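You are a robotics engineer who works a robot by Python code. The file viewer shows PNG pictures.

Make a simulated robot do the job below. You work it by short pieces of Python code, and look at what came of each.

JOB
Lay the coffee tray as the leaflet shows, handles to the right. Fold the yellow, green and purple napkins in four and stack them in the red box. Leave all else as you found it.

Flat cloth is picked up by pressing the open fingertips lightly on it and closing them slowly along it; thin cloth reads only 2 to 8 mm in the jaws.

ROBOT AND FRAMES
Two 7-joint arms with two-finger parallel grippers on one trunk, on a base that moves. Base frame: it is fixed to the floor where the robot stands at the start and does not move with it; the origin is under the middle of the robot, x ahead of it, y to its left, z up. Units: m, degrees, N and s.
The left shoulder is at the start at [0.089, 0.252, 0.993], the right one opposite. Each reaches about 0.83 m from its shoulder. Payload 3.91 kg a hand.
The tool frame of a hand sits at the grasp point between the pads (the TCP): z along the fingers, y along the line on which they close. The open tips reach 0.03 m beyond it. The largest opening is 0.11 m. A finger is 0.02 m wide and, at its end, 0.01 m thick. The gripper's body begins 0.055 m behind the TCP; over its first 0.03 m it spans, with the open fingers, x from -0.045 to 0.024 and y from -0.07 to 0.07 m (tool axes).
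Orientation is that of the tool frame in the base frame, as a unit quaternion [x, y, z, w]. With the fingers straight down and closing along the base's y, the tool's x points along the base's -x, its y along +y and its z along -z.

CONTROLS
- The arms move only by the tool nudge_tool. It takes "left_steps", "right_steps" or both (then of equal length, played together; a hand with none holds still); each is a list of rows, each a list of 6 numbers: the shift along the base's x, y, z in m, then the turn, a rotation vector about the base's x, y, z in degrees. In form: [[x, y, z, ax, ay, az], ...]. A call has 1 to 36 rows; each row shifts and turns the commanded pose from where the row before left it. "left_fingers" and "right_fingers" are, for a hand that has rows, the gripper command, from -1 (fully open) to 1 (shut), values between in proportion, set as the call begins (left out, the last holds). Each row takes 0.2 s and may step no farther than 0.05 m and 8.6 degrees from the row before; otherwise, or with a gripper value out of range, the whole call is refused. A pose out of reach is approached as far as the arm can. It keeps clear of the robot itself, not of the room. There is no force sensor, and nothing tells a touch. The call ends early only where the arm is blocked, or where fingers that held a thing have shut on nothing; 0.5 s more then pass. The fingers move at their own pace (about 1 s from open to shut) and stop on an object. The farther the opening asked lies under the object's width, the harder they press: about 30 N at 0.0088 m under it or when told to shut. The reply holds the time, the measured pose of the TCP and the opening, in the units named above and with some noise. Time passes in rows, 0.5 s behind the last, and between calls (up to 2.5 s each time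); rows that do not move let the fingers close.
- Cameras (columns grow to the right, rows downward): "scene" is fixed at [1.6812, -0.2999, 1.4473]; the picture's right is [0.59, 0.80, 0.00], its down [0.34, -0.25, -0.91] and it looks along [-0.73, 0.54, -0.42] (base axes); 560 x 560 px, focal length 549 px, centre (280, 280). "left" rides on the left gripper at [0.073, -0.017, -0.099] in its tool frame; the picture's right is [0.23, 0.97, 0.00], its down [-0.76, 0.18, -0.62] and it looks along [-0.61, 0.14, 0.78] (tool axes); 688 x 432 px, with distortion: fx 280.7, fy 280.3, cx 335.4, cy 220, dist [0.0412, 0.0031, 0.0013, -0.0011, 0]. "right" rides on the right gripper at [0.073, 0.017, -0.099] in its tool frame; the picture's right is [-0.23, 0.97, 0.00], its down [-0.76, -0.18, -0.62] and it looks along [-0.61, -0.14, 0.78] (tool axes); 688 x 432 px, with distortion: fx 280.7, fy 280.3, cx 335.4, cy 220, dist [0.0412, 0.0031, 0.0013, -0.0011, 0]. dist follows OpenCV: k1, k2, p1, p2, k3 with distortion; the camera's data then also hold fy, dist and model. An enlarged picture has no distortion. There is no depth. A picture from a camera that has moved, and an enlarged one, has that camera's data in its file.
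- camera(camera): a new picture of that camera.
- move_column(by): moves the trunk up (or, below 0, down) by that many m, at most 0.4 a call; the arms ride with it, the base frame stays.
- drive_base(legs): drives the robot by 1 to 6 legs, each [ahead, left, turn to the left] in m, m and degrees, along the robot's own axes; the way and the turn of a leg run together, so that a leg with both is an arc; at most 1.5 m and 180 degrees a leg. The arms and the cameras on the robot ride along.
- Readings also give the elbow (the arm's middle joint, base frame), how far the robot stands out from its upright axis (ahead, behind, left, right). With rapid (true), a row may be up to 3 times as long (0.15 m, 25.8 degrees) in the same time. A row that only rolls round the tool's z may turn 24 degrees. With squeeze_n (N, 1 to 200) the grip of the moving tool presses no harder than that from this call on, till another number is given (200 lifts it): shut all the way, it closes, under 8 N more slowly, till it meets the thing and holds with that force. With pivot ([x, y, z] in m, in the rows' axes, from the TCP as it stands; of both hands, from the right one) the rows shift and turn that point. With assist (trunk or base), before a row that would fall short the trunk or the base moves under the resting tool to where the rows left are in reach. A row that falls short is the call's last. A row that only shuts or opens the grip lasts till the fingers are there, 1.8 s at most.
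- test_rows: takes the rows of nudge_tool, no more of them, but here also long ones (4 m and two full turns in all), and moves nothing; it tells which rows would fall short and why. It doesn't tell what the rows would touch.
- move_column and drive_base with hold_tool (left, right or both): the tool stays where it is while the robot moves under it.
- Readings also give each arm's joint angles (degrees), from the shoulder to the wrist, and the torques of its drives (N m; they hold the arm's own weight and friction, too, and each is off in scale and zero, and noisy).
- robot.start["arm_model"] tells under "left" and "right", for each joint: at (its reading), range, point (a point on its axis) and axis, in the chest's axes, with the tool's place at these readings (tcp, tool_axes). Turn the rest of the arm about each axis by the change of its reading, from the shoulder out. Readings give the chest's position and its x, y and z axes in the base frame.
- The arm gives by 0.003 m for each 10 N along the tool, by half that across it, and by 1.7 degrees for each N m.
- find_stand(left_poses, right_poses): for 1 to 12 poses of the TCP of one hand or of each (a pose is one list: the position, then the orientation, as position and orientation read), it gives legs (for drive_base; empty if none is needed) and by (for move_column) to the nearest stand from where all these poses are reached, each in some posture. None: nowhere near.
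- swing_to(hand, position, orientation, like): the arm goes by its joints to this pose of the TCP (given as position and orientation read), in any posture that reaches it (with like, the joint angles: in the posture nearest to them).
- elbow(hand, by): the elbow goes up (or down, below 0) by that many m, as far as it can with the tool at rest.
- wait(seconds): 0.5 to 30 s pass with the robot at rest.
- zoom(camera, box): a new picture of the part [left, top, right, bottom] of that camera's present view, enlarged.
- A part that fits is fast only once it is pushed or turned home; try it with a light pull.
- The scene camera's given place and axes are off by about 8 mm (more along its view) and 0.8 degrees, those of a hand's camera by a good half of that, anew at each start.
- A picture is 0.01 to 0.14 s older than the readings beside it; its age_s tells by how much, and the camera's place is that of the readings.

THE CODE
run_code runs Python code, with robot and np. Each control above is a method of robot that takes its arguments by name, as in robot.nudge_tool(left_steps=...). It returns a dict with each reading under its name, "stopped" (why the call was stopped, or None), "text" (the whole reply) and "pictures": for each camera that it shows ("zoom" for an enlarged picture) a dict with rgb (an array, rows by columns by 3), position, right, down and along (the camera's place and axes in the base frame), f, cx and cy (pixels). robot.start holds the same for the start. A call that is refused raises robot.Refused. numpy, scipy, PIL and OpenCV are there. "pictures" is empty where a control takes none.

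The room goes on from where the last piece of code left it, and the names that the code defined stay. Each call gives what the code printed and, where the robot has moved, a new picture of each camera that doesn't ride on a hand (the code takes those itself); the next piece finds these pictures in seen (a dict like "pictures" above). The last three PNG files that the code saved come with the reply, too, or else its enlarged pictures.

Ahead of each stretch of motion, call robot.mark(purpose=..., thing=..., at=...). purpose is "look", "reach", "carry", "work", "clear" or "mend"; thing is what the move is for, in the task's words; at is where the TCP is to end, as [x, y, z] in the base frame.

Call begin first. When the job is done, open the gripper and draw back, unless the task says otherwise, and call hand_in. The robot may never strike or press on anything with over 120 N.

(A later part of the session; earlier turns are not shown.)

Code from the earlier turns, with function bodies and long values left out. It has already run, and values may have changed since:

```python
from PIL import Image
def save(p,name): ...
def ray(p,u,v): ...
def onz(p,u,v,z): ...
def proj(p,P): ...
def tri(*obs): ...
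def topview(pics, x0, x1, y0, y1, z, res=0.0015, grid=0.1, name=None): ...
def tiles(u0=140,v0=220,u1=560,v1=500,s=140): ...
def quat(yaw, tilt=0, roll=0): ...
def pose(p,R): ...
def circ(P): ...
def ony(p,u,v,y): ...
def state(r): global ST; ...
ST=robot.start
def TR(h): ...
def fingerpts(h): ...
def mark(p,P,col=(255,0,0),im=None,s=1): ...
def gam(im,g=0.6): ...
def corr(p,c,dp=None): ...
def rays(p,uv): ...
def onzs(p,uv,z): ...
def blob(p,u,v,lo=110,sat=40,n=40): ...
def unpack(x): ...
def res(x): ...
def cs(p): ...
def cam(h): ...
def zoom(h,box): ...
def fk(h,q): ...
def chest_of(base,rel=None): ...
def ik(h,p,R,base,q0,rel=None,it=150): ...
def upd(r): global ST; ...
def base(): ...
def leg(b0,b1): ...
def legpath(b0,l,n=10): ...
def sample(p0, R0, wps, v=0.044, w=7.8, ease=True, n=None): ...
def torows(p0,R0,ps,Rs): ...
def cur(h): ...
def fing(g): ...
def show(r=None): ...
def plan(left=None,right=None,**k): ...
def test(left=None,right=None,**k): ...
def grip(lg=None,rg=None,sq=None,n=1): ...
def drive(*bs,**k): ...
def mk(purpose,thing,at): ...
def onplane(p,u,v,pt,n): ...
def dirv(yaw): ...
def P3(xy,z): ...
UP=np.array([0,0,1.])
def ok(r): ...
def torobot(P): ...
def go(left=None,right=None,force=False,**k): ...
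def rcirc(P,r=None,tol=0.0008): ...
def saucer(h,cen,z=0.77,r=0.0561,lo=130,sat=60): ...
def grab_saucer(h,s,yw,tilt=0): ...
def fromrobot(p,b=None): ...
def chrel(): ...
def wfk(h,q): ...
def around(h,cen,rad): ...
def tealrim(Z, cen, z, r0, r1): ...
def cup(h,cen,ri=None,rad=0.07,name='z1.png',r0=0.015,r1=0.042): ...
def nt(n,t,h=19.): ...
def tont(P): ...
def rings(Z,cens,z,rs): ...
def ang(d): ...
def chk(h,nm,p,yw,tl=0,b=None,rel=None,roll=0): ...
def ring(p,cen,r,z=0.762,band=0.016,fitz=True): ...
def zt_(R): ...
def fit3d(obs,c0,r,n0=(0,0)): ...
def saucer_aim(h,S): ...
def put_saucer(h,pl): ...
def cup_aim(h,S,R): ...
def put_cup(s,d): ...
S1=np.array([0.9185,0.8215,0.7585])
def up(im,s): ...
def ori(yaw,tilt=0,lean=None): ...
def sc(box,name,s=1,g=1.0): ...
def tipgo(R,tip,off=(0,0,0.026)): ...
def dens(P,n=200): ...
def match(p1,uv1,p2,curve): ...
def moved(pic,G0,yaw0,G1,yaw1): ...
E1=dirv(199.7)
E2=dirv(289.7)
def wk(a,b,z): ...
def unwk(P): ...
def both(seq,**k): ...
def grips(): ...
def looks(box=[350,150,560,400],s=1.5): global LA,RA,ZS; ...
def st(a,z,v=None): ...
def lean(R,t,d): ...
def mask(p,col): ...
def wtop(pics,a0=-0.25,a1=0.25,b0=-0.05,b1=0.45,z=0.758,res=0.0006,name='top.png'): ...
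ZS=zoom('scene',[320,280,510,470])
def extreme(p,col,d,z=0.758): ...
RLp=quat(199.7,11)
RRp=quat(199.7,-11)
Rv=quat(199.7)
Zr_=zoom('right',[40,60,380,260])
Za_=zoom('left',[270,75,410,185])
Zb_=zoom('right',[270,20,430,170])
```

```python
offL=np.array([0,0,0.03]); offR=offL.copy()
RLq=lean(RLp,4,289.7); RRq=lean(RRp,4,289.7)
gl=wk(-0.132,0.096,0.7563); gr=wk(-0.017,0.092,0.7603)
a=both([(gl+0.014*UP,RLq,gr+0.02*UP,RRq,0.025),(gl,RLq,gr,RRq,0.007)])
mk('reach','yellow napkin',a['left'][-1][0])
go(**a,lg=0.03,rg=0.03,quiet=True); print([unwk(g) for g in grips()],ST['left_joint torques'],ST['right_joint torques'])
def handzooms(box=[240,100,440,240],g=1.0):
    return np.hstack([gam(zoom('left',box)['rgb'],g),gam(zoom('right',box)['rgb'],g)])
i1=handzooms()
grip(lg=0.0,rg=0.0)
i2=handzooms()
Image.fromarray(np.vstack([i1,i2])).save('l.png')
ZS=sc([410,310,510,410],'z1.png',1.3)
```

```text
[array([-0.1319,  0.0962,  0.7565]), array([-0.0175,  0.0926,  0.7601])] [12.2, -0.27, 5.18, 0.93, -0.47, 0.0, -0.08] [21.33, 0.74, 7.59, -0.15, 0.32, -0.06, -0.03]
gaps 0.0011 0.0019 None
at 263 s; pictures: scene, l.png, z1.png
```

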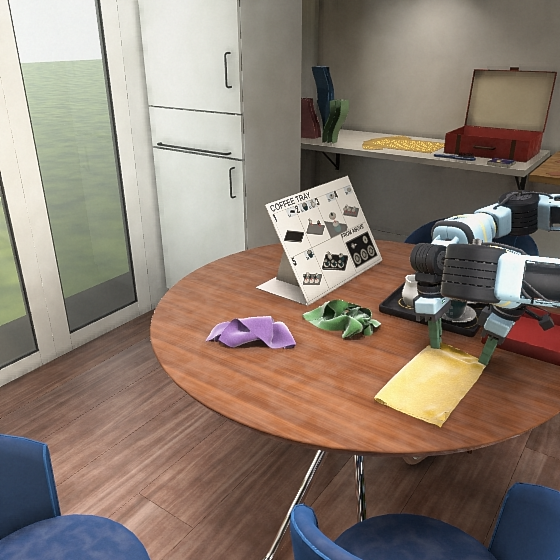

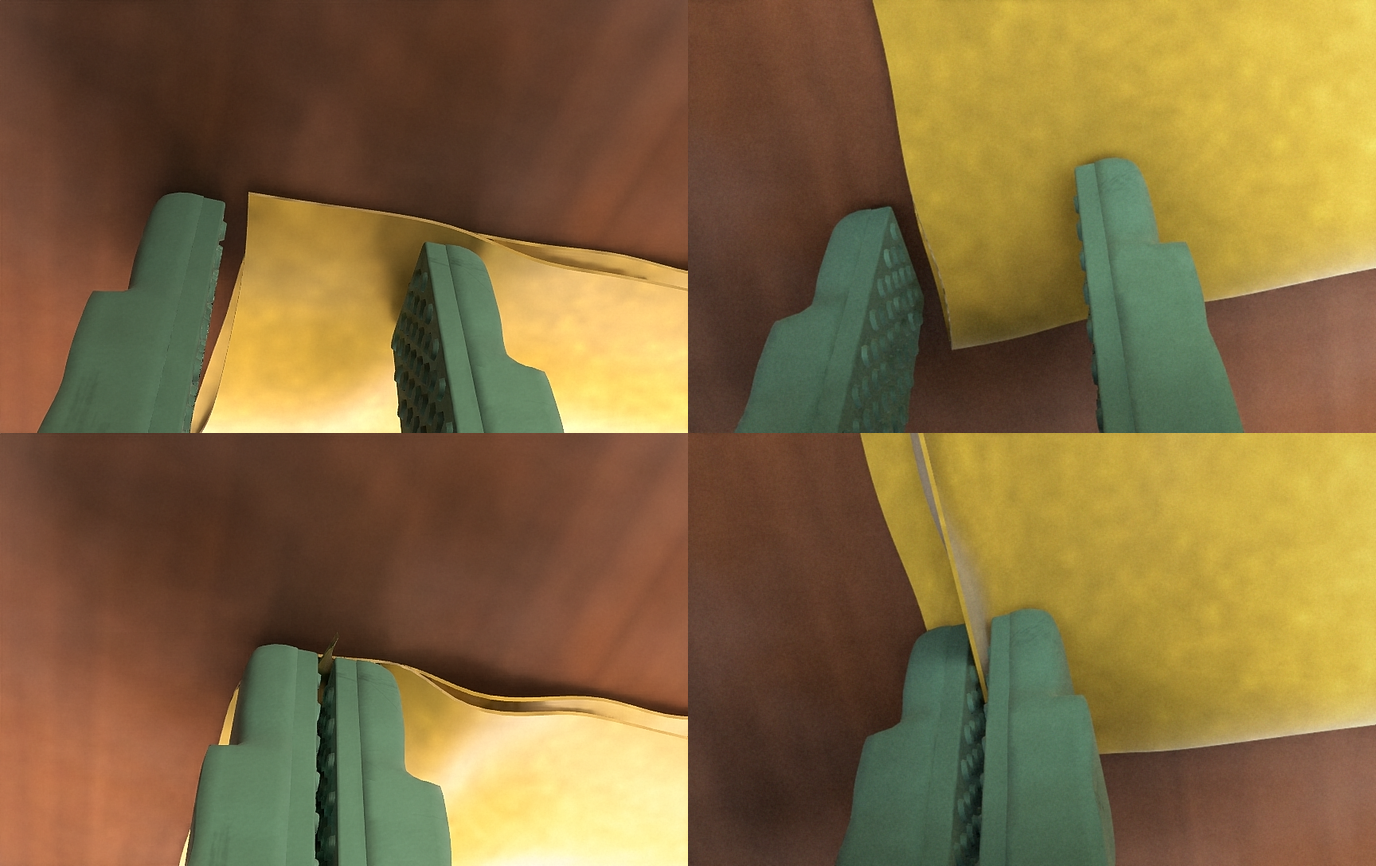

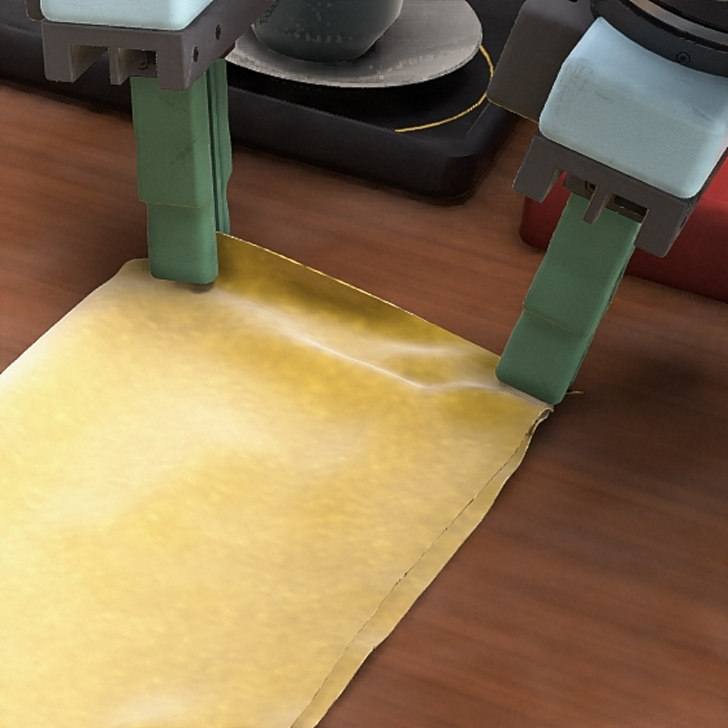

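```python
RRq2=lean(quat(199.7,-21),4,289.7)
mk('mend','yellow napkin',tipgo(Rv,wk(-0.13,0.095,0.755),offL))
a=both([(gl+0.003*UP,RLq,gr+0.001*UP,RRq,0.01),(wk(-0.132,0.096,0.775),Rv,gr+0.003*UP,RRq2,0.012)])
go(**a,lg=0.034)
Za_=zoom('left',[240,70,440,210]); save(Za_,'l.png')
ZS=sc([410,310,510,410],'z1.png',1.3)
```

```text
t 263.6 stopped None base [1.4305, 0.9105, -156.6] chest [1.3775, 0.8879, 1.0877]
  left [1.0969, 0.6991, 0.8053] yaw -160.1 tilt 0.3 gap 0.0341 q [124.2, 23.2, -108.3, 119.0, 83.8, -73.6, 92.7] elb [1.2131, 0.4268, 1.0839]
  right [0.9774, 0.6616, 0.7912] yaw -160.3 tilt 21.4 gap 0.0019 q [112.0, -1.3, -95.6, 57.2, -74.4, 86.9, -120.0] elb [0.9759, 0.9469, 1.0212]
at 264 s; pictures: scene, l.png, z1.png
```

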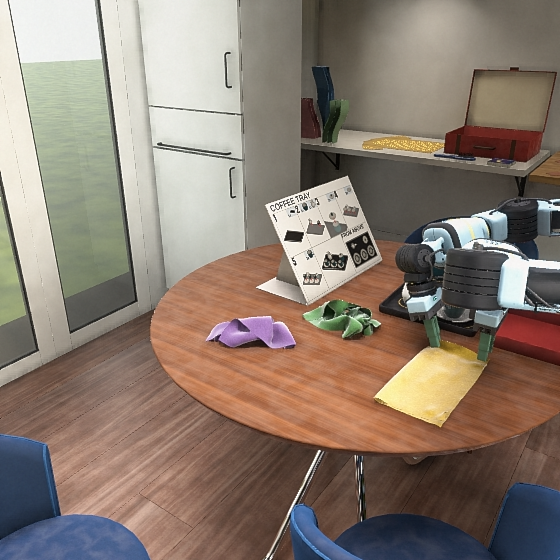

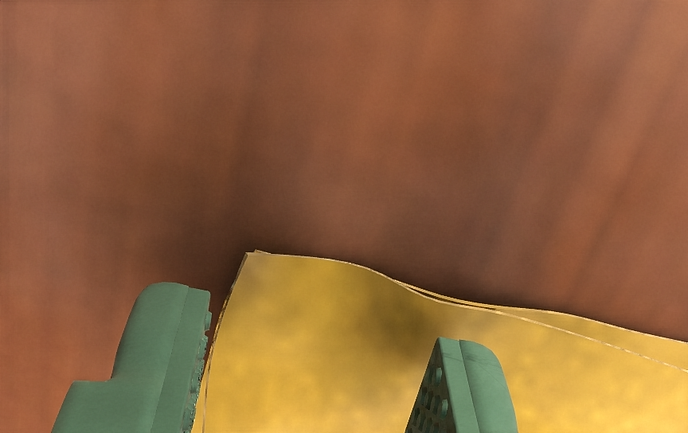

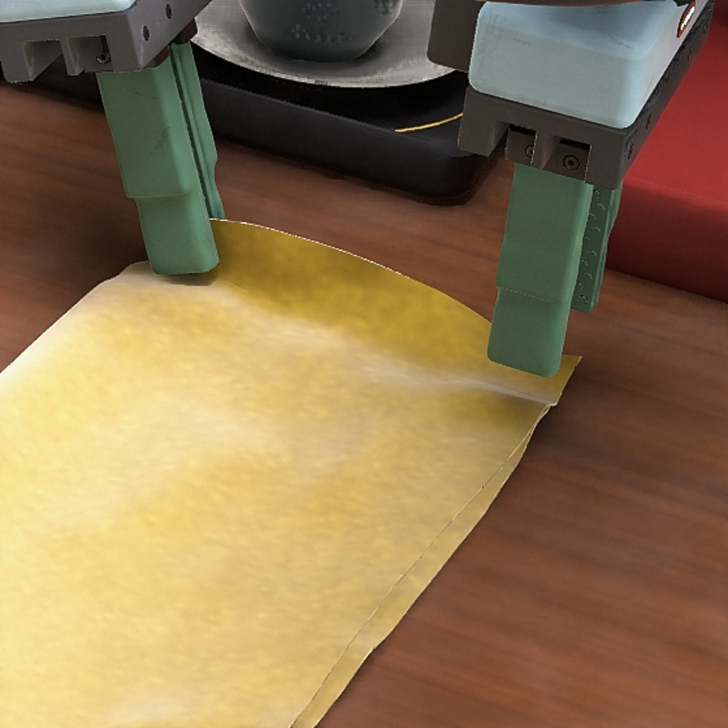

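```python
import inspect
print(grips())
print(base())
```

```text
(array([1.0968, 0.6991, 0.7753]), array([0.9882, 0.6633, 0.7633]))
[   1.4305    0.9105 -156.6   ]
at 264 s; pictures: none, as the robot has not moved
```

```python
looks([400,300,520,420],1.3)
Za=zoom('left',[240,70,440,210]); Image.fromarray(Za['rgb']).save('a.png')
print(Za['rgb'].shape, ZS['rgb'].shape)
print([unwk(g) for g in grips()])
```

```text
(433, 688, 3) (560, 560, 3)
[array([-0.1321,  0.096 ,  0.7753]), array([-0.0179,  0.0932,  0.7633])]
at 264 s; pictures: l.png, z1.png, a.png
```

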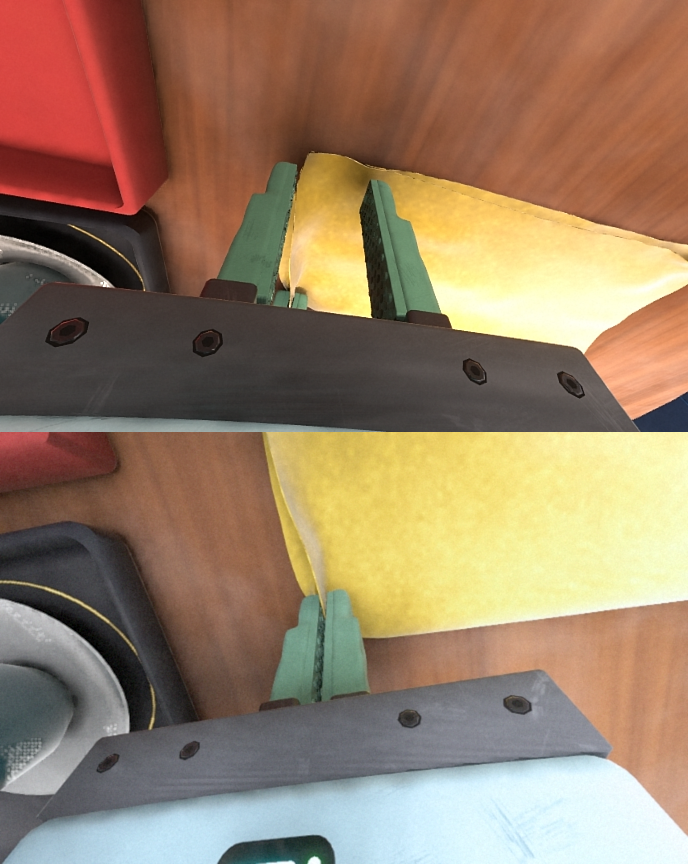

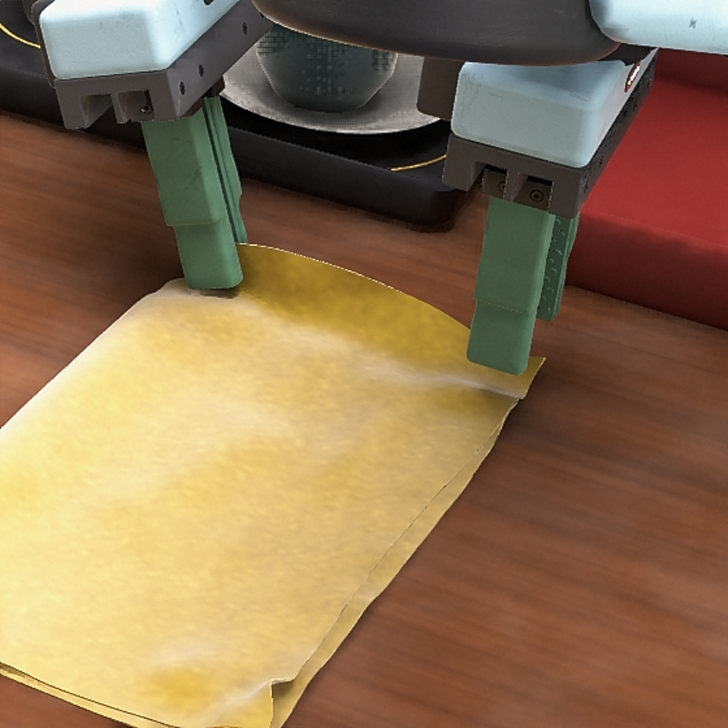

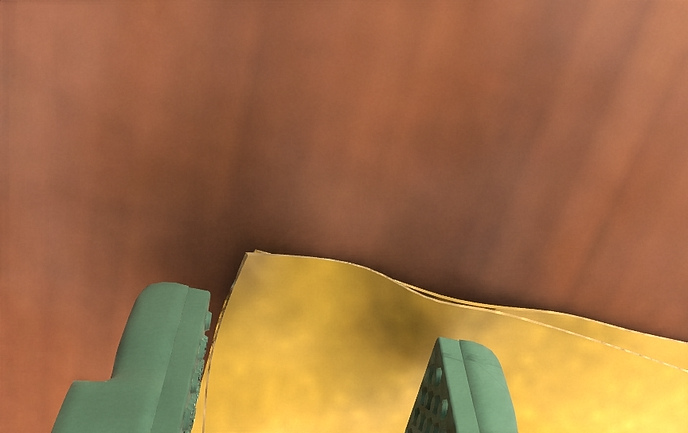

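```python
X,e=tri((Za,246,252),(ZS,544/1.3,357/1.3)); print(unwk(X),e)
for z in (0.754,0.758,0.765,0.77): print(z,unwk(onz(Za,246,252,z)),unwk(onz(ZS,544/1.3,357/1.3,z)))
X,e=tri((Za,385,274),(ZS,522/1.3,398/1.3)); print(unwk(X),e)
for z in (0.754,0.758): print(z,unwk(onz(Za,385,274,z)),unwk(onz(ZS,522/1.3,398/1.3,z)), unwk(onz(Za,687,342,z)))
# scene check with known finger tip: left inner finger (b+) outer face bottom centre
gl,gr=grips()
P=[gl+E2*(0.017+0.01)+E1*0.01,gl+E2*(0.027)-E1*0.01, gr+E2*0.011+E1*0.01, gr+E2*0.011-E1*0.01]
print(proj(ZS,P)*1.3)
```

```text
[-0.1386  0.0815  0.7637] [0.004146746252396182, 0.004146746252396123]
0.754 [-0.1385  0.082   0.754 ] [-0.1315  0.0617  0.754 ]
0.758 [-0.1405  0.082   0.758 ] [-0.1327  0.0685  0.758 ]
0.765 [-0.1438  0.0819  0.765 ] [-0.1348  0.0802  0.765 ]
0.77 [-0.1462  0.0819  0.77  ] [-0.1362  0.0886  0.77  ]
[-0.1377  0.1055  0.7585] [0.003926289795109672, 0.003926289795109245]
0.754 [-0.1399  0.1064  0.754 ] [-0.1323  0.0952  0.754 ] [-0.1391  0.1644  0.754 ]
0.758 [-0.1418  0.1057  0.758 ] [-0.1335  0.1017  0.758 ] [-0.141  0.162  0.758]
[[481.5023 375.5017]
 [537.1082 392.2056]
 [194.4676 290.5944]
 [244.4688 305.6251]]
at 264 s; pictures: none, as the robot has not moved
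```

```python
X,e=tri((Za,246,252),(ZS,557.5/1.3,374.5/1.3)); print(unwk(X),e)
X,e=tri((Za,385,274),(ZS,535.5/1.3,415.5/1.3)); print(unwk(X),e)
RA=cam('right')
Zr=zoom('right',[230,0,400,220]); Image.fromarray(gam(Zr['rgb'],.8)).save('a.png')
print(Zr['rgb'].shape)
for u,v in [(263,0),(275,70),(300,160)]: print(unwk(onz(RA,u,v,0.759)))
```

```text
[-0.1412  0.0819  0.7602] [0.00031648565847966725, 0.00031648565847975464]
[-0.1402  0.1062  0.7551] [0.00017008717075136926, 0.00017008717075112092]
(433, 688, 3)
[-0.0999  0.0811  0.759 ]
[-0.0721  0.0785  0.759 ]
[-0.0279  0.0798  0.759 ]
at 264 s; pictures: a.png
```

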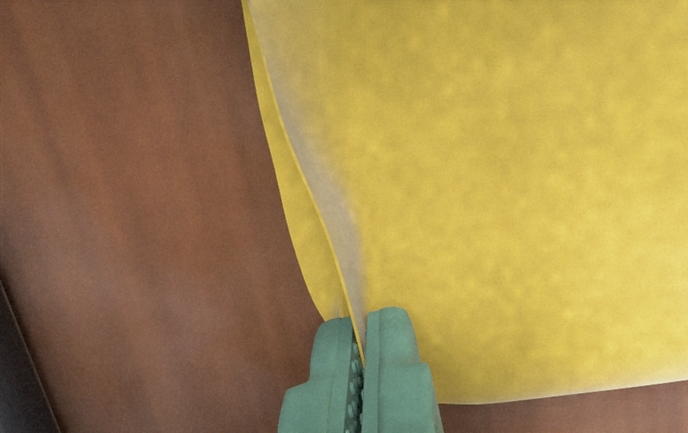

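```python
RL2=lean(Rv,3,289.7)
t=wk(-0.130,0.093,0.7540)
mk('mend','yellow napkin, near corner of the folded strip',tipgo(RL2,t,offL))
go(left=[(tipgo(RL2,wk(-0.130,0.093,0.763),offL),RL2,0.01),(tipgo(RL2,t,offL),RL2,0.005)],lg=0.030,quiet=True)
print([unwk(g) for g in grips()],ST['left_finger_gap'])
Za=zoom('left',[240,70,440,210]); Image.fromarray(Za['rgb']).save('a.png')
ZS=sc([440,320,520,400],'z1.png',1.2)
```

```text
[array([-0.13  ,  0.0926,  0.7545]), array([-0.0178,  0.0932,  0.7633])] 0.0301
at 265 s; pictures: scene, a.png, z1.png
```

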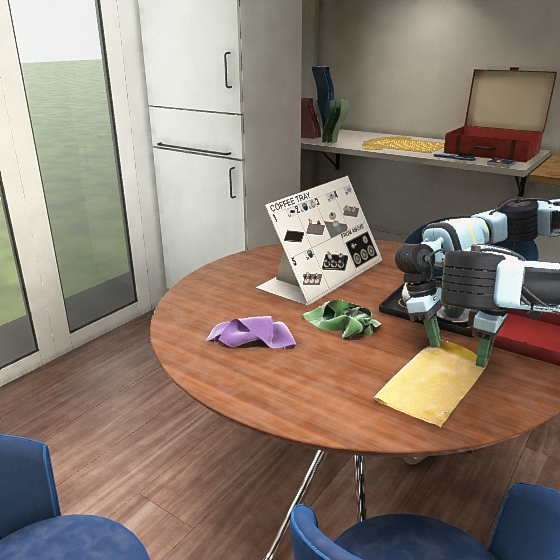

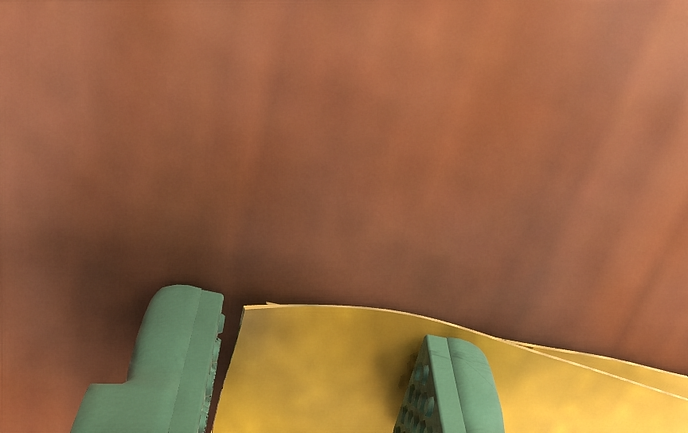

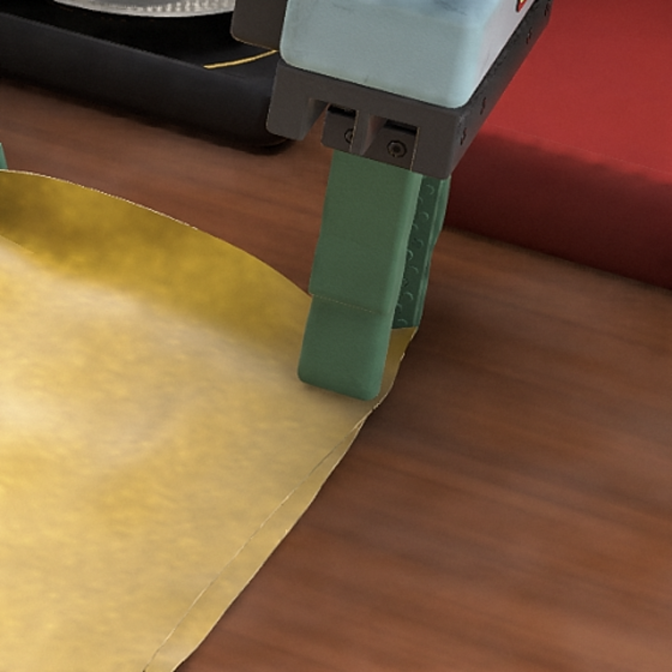

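```python
t=wk(-0.130,0.094,0.7532)
mk('mend','yellow napkin, near corner of the folded strip',tipgo(RL2,t,offL))
go(left=[(tipgo(RL2,t,offL),RL2,0.005)],quiet=True)
grip(lg=0.0,sq=200,n=2)
print([unwk(g) for g in grips()],ST['left_finger_gap'])
Za=zoom('left',[260,90,400,180]); Image.fromarray(Za['rgb']).save('a.png')
ZS=sc([440,320,520,400],'z1.png',1.2)
```

```text
gaps 0.0026 0.0019 None
[array([-0.1298,  0.0945,  0.7547]), array([-0.018 ,  0.0932,  0.7633])] 0.0026
at 271 s; pictures: scene, a.png, z1.png
```

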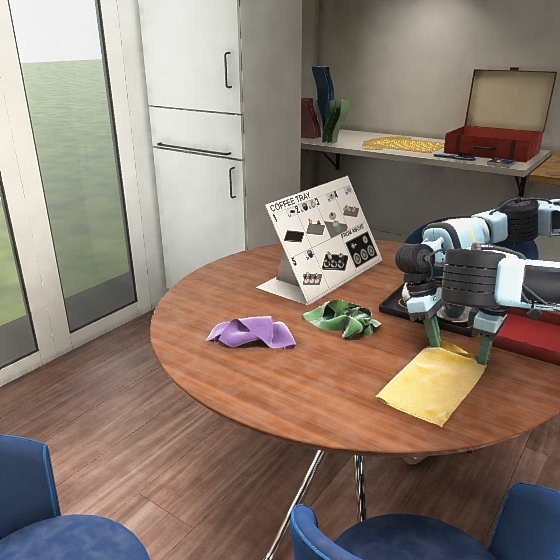

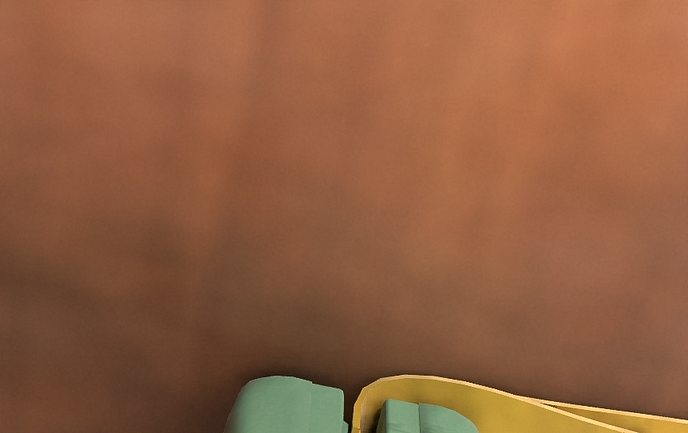

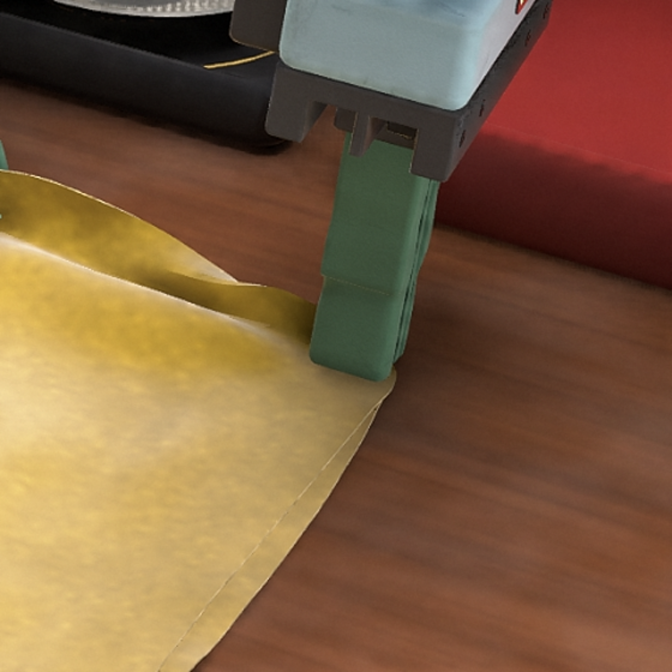

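```python
Za=zoom('left',[280,150,400,260]); Image.fromarray(Za['rgb']).save('a.png')
looks([370,300,520,450],1.3)
```

```text
at 274 s; pictures: a.png, l.png, z1.png
```

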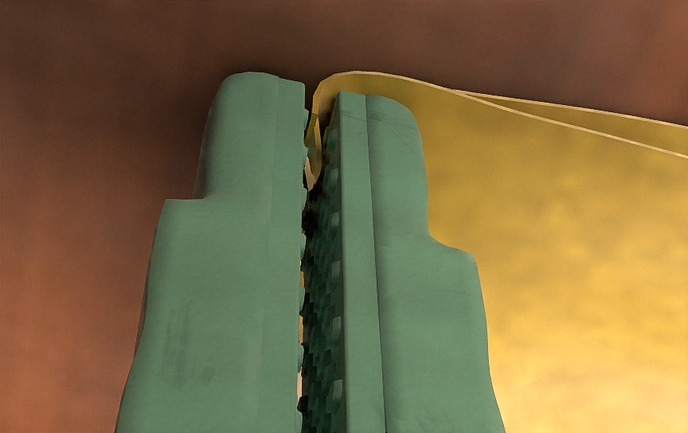

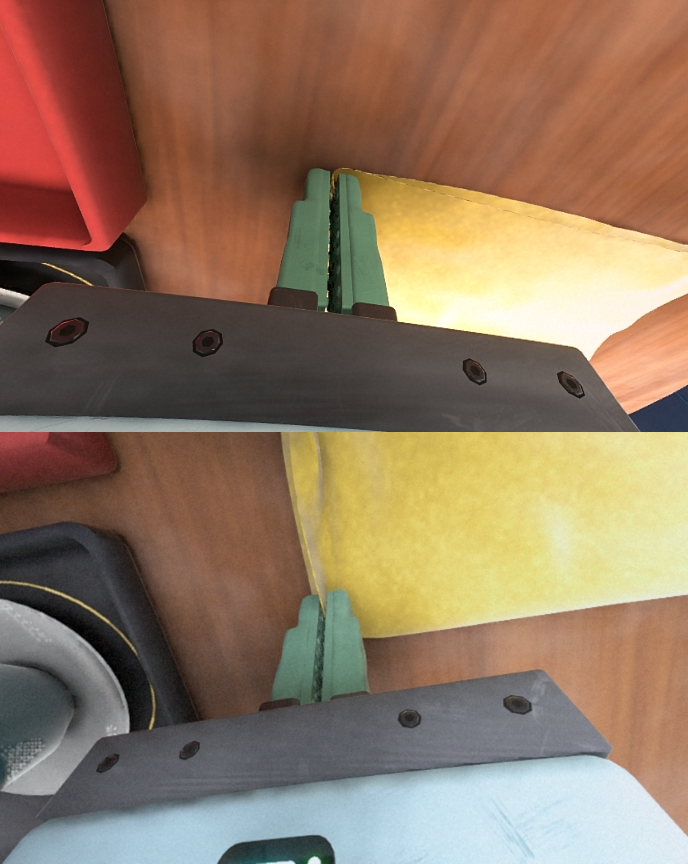

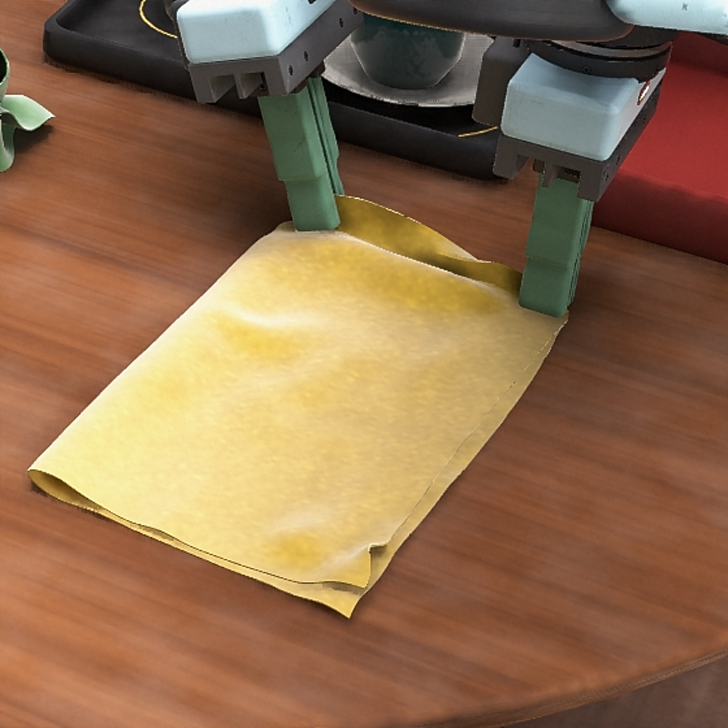

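```python
print(ST['text'])
gl,gr=grips()
RLh=TR('left')[1]; RRh=TR('right')[1]
def pair(c,yaw,tl,tr,sep=0.112,ln=0,lnd=None):
    d=dirv(yaw)
    Rl=quat(yaw,tl);Rr=quat(yaw,-tr)
    if ln: Rl=lean(Rl,ln,lnd);Rr=lean(Rr,ln,lnd)
    return (np.array(c)-d*sep/2,Rl,np.array(c)+d*sep/2,Rr)
for nm,end in [('norot',pair(wk(-0.074,0.094,1.075),199.7,15,10)),('norot2',pair(wk(-0.074,0.094,1.075),199.7,25,0)),('rot',pair(wk(-0.074,0.094,1.075),109.7,20,20,ln=15,lnd=199.7))]:
    print(nm); test(**both([pair(wk(-0.074,0.11,0.85),199.7,5,20),end]))
```

```text
time_s: 270.5
left_position: [1.0936, 0.7014, 0.7847]
left_orientation: [0.985, 0.173, 0.003, 0.028]
left_finger_gap: 0.0026
left_joint angles: [122.7, 19.8, -110.7, 115.8, 82.3, -74.4, 93.5]
left_joint torques: [12.12, -0.03, 4.68, 0.95, -0.11, -0.03, -0.09]
left_elbow: [1.201, 0.4419, 1.0772]
right_position: [0.9775, 0.6616, 0.7912]
right_orientation: [0.967, 0.175, 0.186, 0.004]
right_finger_gap: 0.0019
right_joint angles: [111.8, -1.3, -95.6, 57.0, -74.4, 86.8, -120.1]
right_joint torques: [22.1, 0.29, 6.73, -0.47, 0.43, 0.07, -0.11]
right_elbow: [0.9768, 0.947, 1.0221]
left joints allow a turn about the tool's z of: [260.0, -80.0]
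trunk travel left (down, up): [-0.342, 0.172]
robot x, y, heading: [1.4305, 0.9104, -156.6]
stands out: [0.64, 0.31, 0.4, 0.31]
chest position: [1.3782, 0.888, 1.0893]
chest axes: [[-0.7845, -0.341, -0.518], [0.3986, -0.9171, 0.0001], [-0.4751, -0.2064, 0.8554]]
norot
9 rows: every row is in reach
norot2
9 rows: every row is in reach
rot
16 rows: every row is in reach
at 277 s; pictures: scene
```

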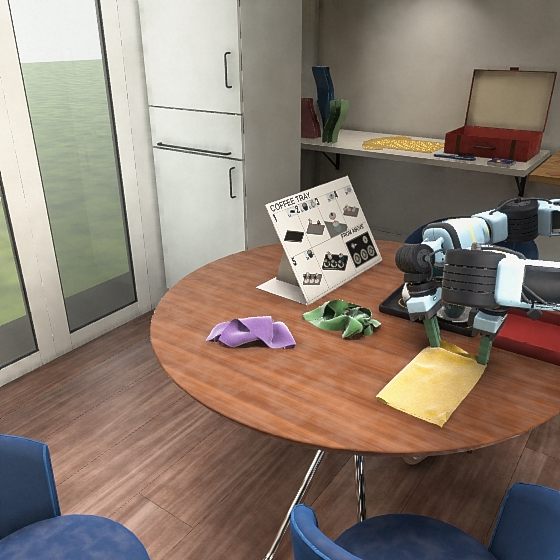

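```python
def pr2(c,Rl=None,Rr=None,v=None,sep=0.112,yaw=199.7):
    d=dirv(yaw); s=(np.array(c)-d*sep/2,Rl if Rl is not None else RL2,np.array(c)+d*sep/2,Rr if Rr is not None else RRq2)
    return s+((v,) if v else ())
for tl,tr in [(0,-21),(8,-15),(12,-12)]:
    Rl=quat(199.7,tl);Rr=quat(199.7,tr)
    print(tl,tr)
    test(**both([pr2(wk(-0.074,0.11,0.85),Rl,Rr),pr2(wk(-0.074,0.11,1.07),Rl,Rr),pr2(wk(-0.074,0.08,1.03),Rl,Rr),pr2(wk(-0.074,-0.08,0.88),Rl,Rr),pr2(wk(-0.074,0.06,0.80),Rl,Rr)]))
```

```text
0 -21
20 rows: right hand would fall short: row 7, 8 (row 7: the arm would meet the robot's body; short by 0.011 m and 0.0 degrees; another posture of the arm reaches the last pose; with assist the robot looks for a place from which the rows are in reach)
8 -15
20 rows: every row is in reach
12 -12
20 rows: every row is in reach
at 280 s; pictures: scene
```

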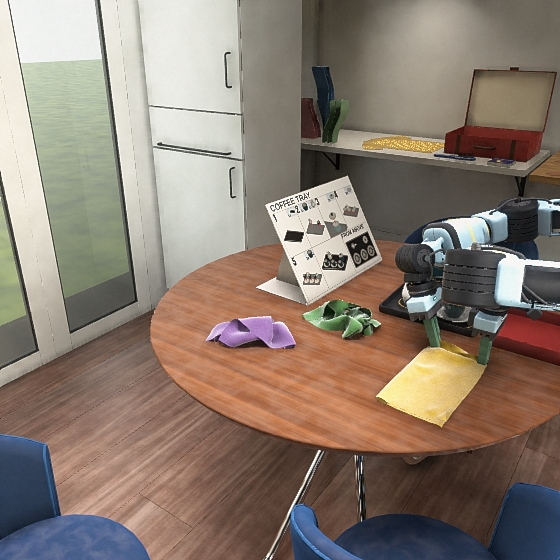

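```python
RLb=quat(199.7,8);RRb=quat(199.7,-15)
mk('carry','yellow napkin to the red box',wk(-0.084,0.11,1.10))
go(**both([pr2(wk(-0.074,0.10,0.80),v=0.025),pr2(wk(-0.076,0.125,0.90),RLb,RRb,v=0.035),pr2(wk(-0.084,0.11,1.07),RLb,RRb,v=0.035)]))
looks([380,180,560,420],1.3)
```

```text
t 282.5 stopped None base [1.4305, 0.9104, -156.6] chest [1.3775, 0.8876, 1.0884]
  left [1.1131, 0.6895, 1.0998] yaw -160.3 tilt 8.0 gap 0.0022 q [153.8, 28.2, -85.0, 116.3, 116.8, -94.2, 86.4] elb [1.278, 0.427, 1.2451]
  right [0.9968, 0.6477, 1.0983] yaw -160.4 tilt 15.1 gap 0.0019 q [143.4, -8.1, -88.0, 48.6, -58.2, 109.9, -112.8] elb [1.016, 0.922, 1.202]
at 283 s; pictures: scene, l.png, z1.png
```

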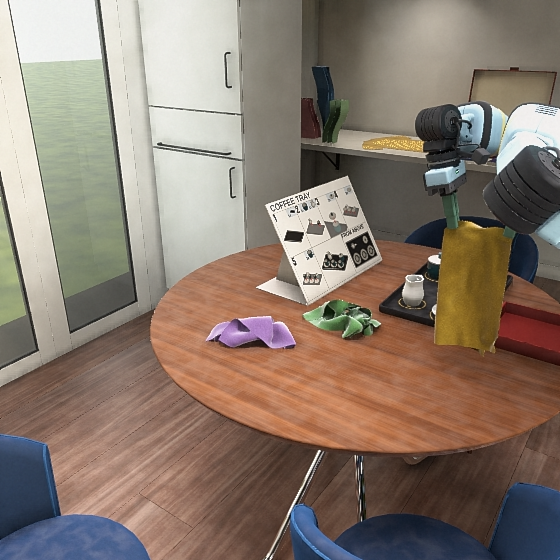

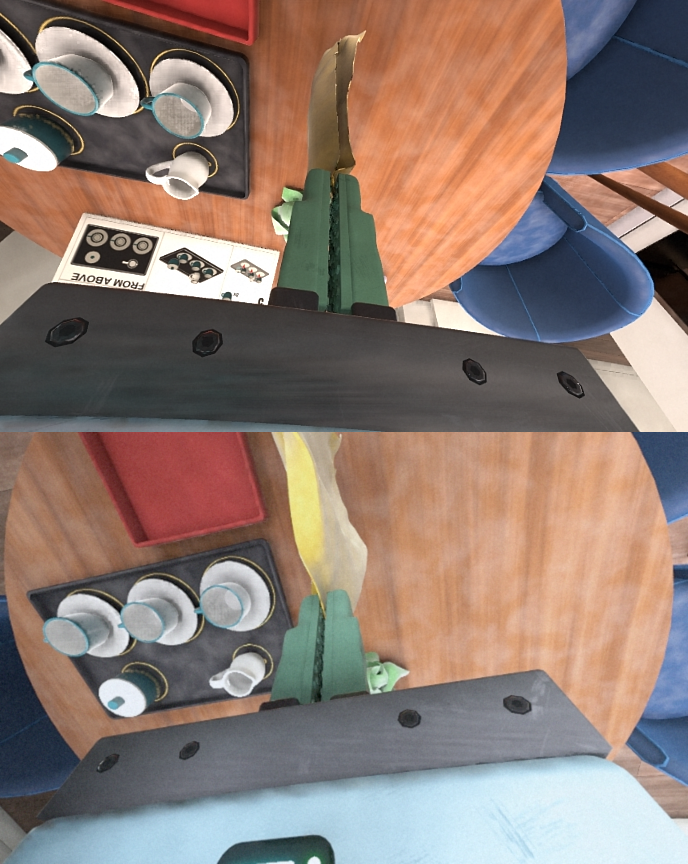

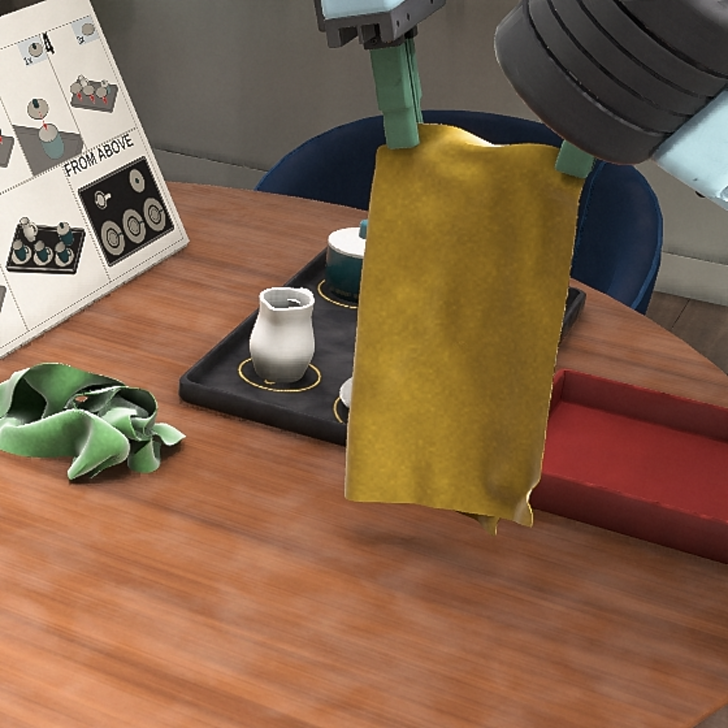

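```python
Za=zoom('left',[270,20,400,210]); Image.fromarray(Za['rgb']).save('a.png')
Zr=zoom('right',[230,0,420,220]); Image.fromarray(gam(Zr['rgb'],.8)).save('b.png')
ZS=sc([425,290,525,380],'z1.png',1.2,0.8)
```

```text
at 285 s; pictures: a.png, b.png, z1.png
```

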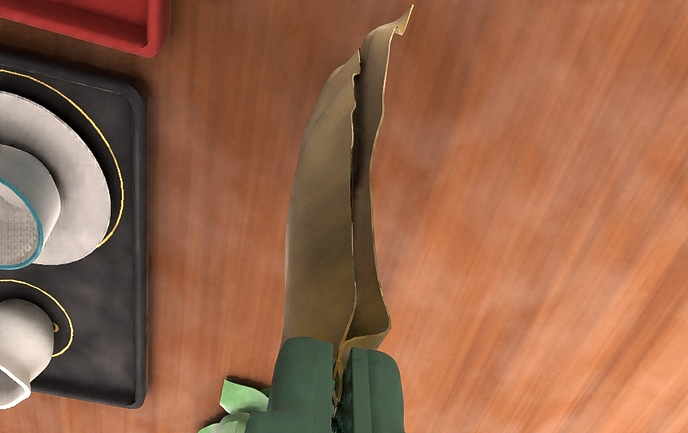

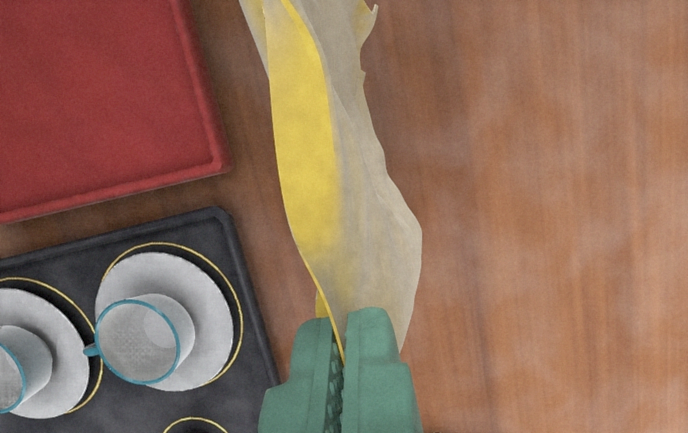

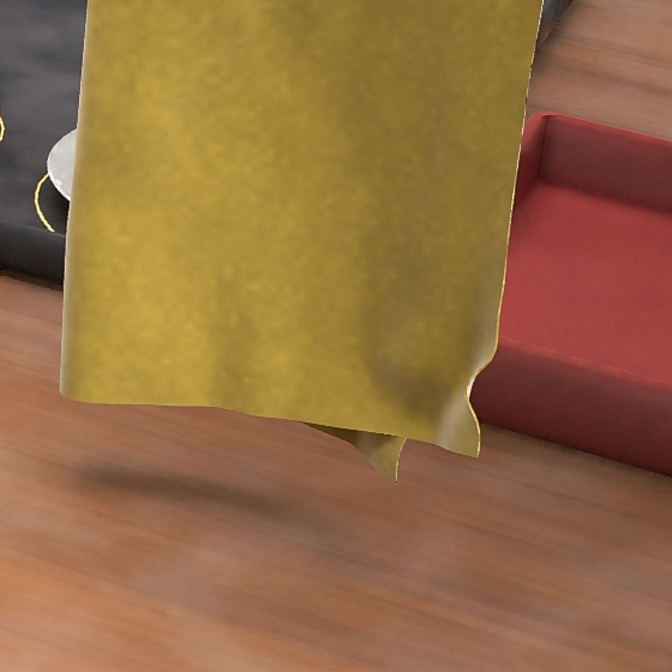

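```python
off=np.array([13.5,17.5])/1.3*(120/100)
for (u,v),(su,sv) in [((411,6),(478,456)),((359,50),(396,481))]:
    X,e=tri((Za,u,v),(ZS,su/1.2+off[0],sv/1.2+off[1])); print(unwk(X),e)
print([unwk(g) for g in grips()])
RA=cam('right');LA=cam('left')
wtop([RA],a0=-0.33,a1=-0.05,b0=-0.22,b1=0.06,z=0.79,res=0.0004,name='a.png')
wtop([LA],a0=-0.33,a1=-0.05,b0=-0.22,b1=0.06,z=0.786,res=0.0004,name='b.png')
```

```text
[-0.1596  0.1332  0.8102] [0.0007348291932325722, 0.0007348291932328789]
[-0.1312  0.1149  0.7821] [0.002735745038608473, 0.002735745038608377]
[array([-0.1401,  0.1105,  1.0701]), array([-0.0285,  0.1107,  1.0693])]
at 285 s; pictures: a.png, b.png
```

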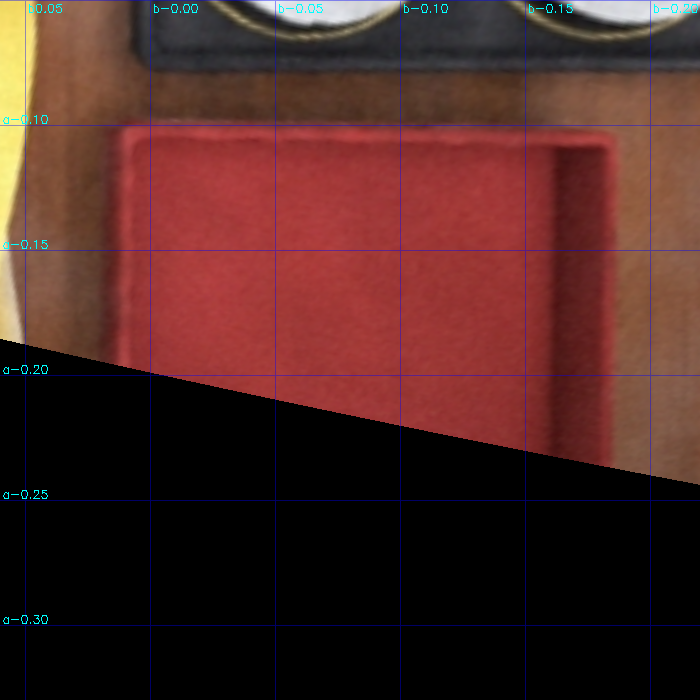

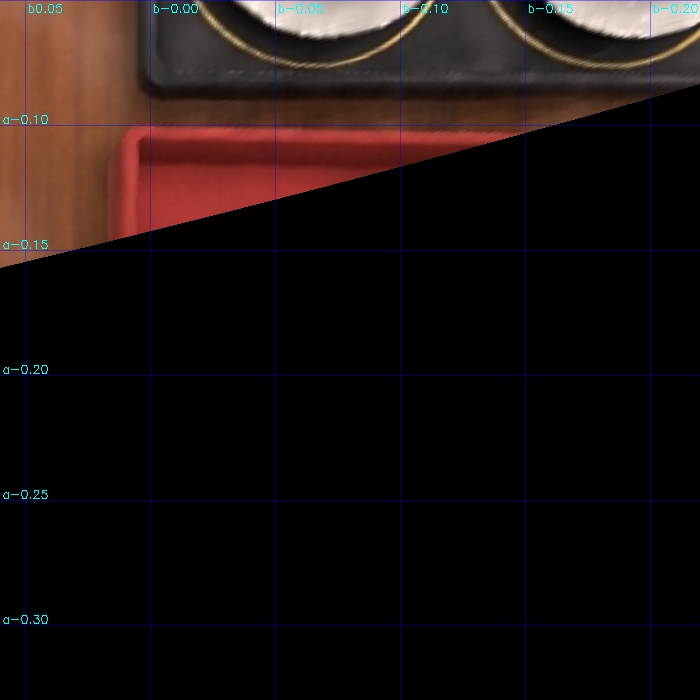

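```python
test(**both([pr2(wk(-0.08,0.06,1.085),RLb,RRb),pr2(wk(-0.08,0.04,1.02),RLb,RRb),pr2(wk(-0.08,-0.11,0.87),RLb,RRb),pr2(wk(-0.08,0.06,0.80),RLb,RRb)]))
b0=base(); WORK=b0.copy()
BOXST=b0.copy(); BOXST[:2]+=(-0.120*E1-0.072*E2)[:2]
print(BOXST)
mk('carry','yellow napkin to the red box',wk(-0.204,0.038,1.10))
drive(BOXST)
print([unwk(g) for g in grips()])
looks([400,200,560,400],1.3)
```

```text
14 rows: every row is in reach
[   1.5192    1.0186 -156.6   ]
t 286.5 stopped None base [1.5197, 1.016, -156.6] chest [1.4652, 0.9943, 1.0883]
  left [1.1999, 0.7963, 1.0997] yaw -160.3 tilt 8.0 gap 0.0022 q [153.8, 28.2, -85.1, 116.2, 116.8, -94.2, 86.4] elb [1.3659, 0.5339, 1.245]
  right [1.084, 0.7543, 1.0979] yaw -160.4 tilt 14.9 gap 0.0019 q [143.4, -8.0, -87.9, 48.9, -58.3, 109.6, -112.7] elb [1.1039, 1.0292, 1.202]
stands out [0.61, 0.31, 0.44, 0.31]
[array([-0.2578,  0.0393,  1.07  ]), array([-0.1464,  0.0399,  1.0689])]
at 287 s; pictures: scene, l.png, z1.png
```

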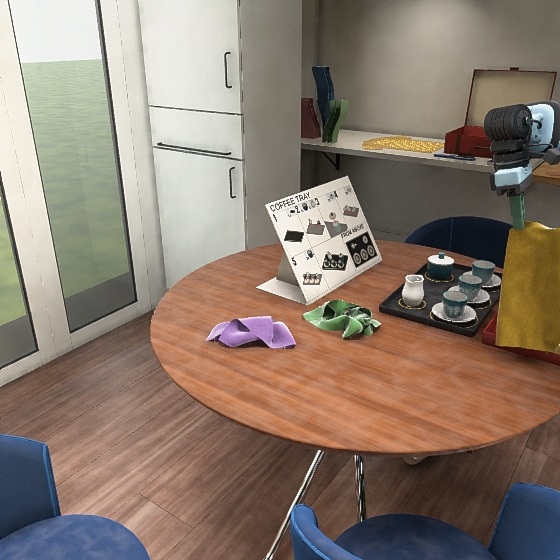

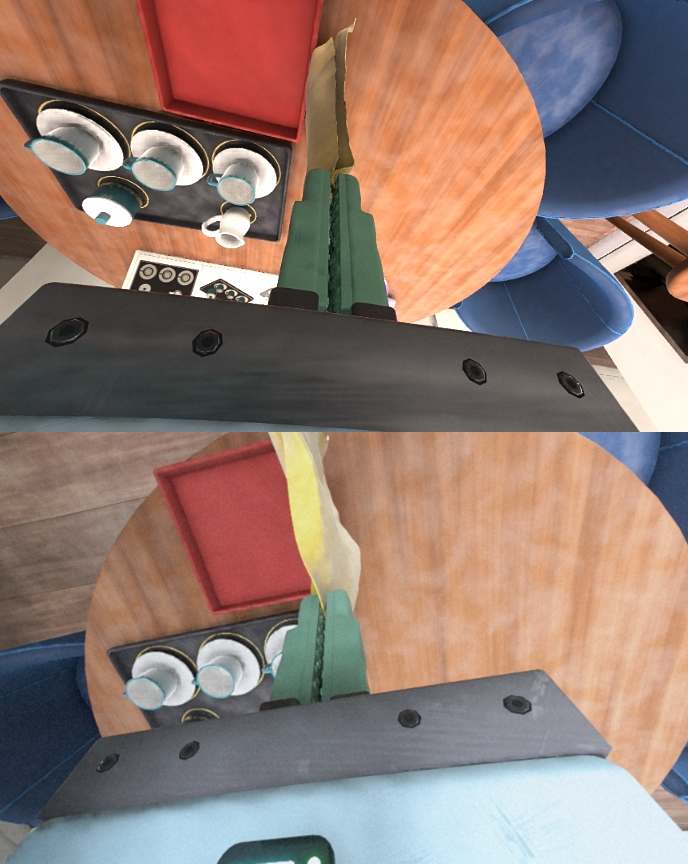

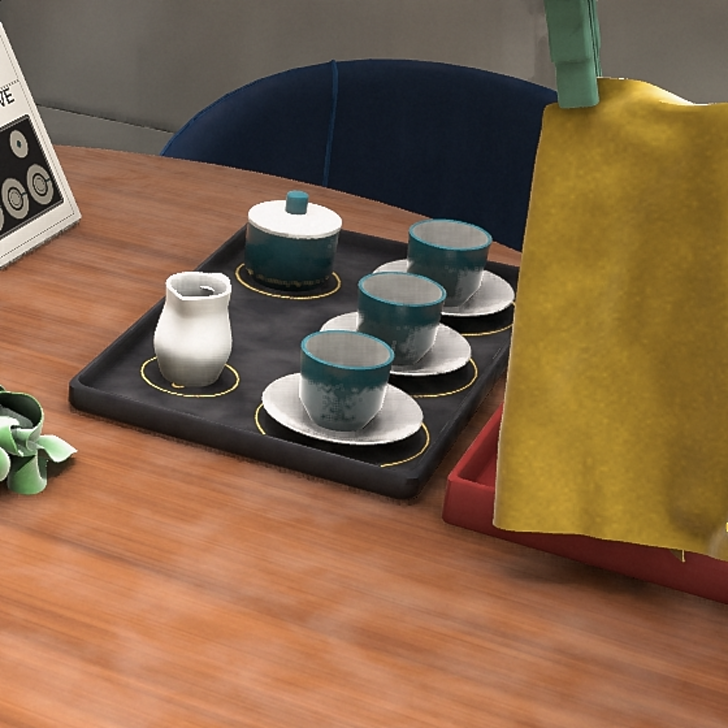

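```python
Zr=zoom('right',[140,0,340,190]); Zl=zoom('left',[130,0,370,150])
wtop([Zr],a0=-0.33,a1=-0.07,b0=-0.22,b1=0.08,z=0.79,res=0.0004,name='a.png')
wtop([Zl],a0=-0.33,a1=-0.07,b0=-0.22,b1=0.08,z=0.786,res=0.0004,name='b.png')
```

```text
at 288 s; pictures: a.png, b.png
```

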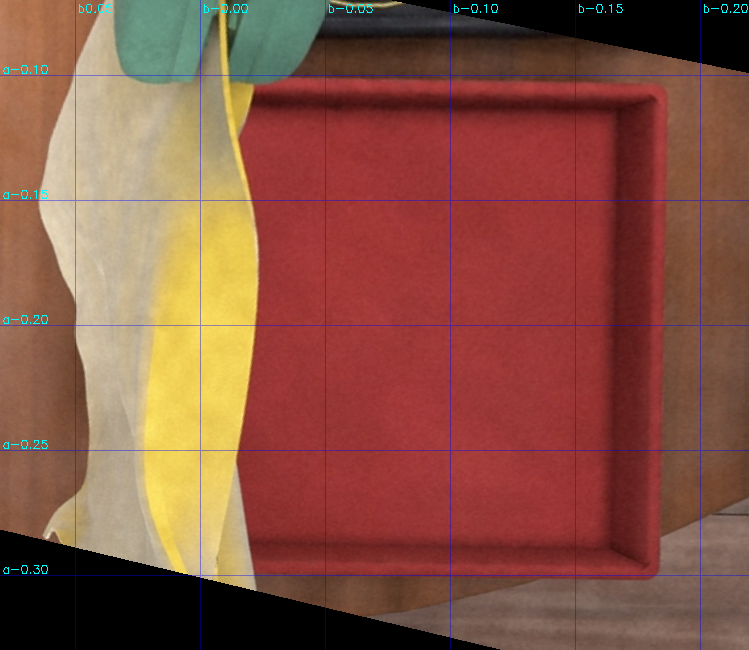

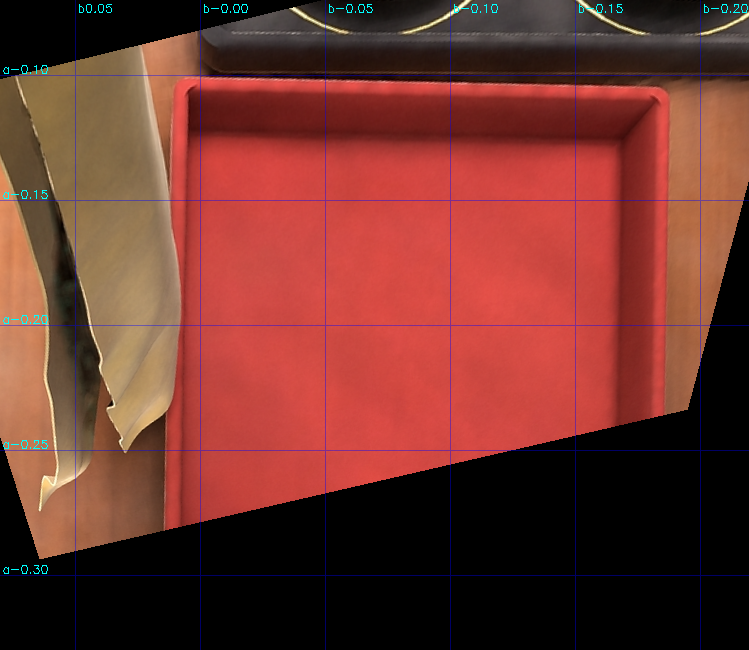

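```python
RLb=quat(198.7,8);RRb=quat(198.7,-15); AC=-0.203; FL=0.760
def bx(b,h,v=None,a=None): 
    return pr2(wk((AC if a is None else a)+0.017*(b+0.087),b,FL+h),RLb,RRb,v=v,yaw=198.7)
mk('work','fold the yellow napkin into the red box',wk(AC,-0.165,FL+0.14))
go(**both([bx(0.02,0.322,0.02),bx(-0.008,0.318,0.015),bx(-0.018,0.275,0.015),bx(-0.045,0.235,0.02),bx(-0.10,0.18,0.02),bx(-0.165,0.112,0.02)]))
looks([440,220,560,380],1.3)
```

```text
t 292.5 stopped None base [1.5199, 1.0162, -156.6] chest [1.466, 0.9949, 1.0906]
  left [1.1346, 0.9883, 0.9021] yaw -161.3 tilt 8.1 gap 0.0022 q [137.5, -8.9, -101.0, 99.8, 95.9, -75.9, 102.5] elb [1.2321, 0.7061, 1.1661]
  right [1.0173, 0.9498, 0.9016] yaw -161.1 tilt 14.9 gap 0.0019 q [129.8, 31.5, -101.0, 95.8, -69.4, 88.6, -113.2] elb [1.0181, 1.2368, 1.12]
at 293 s; pictures: scene, l.png, z1.png
```

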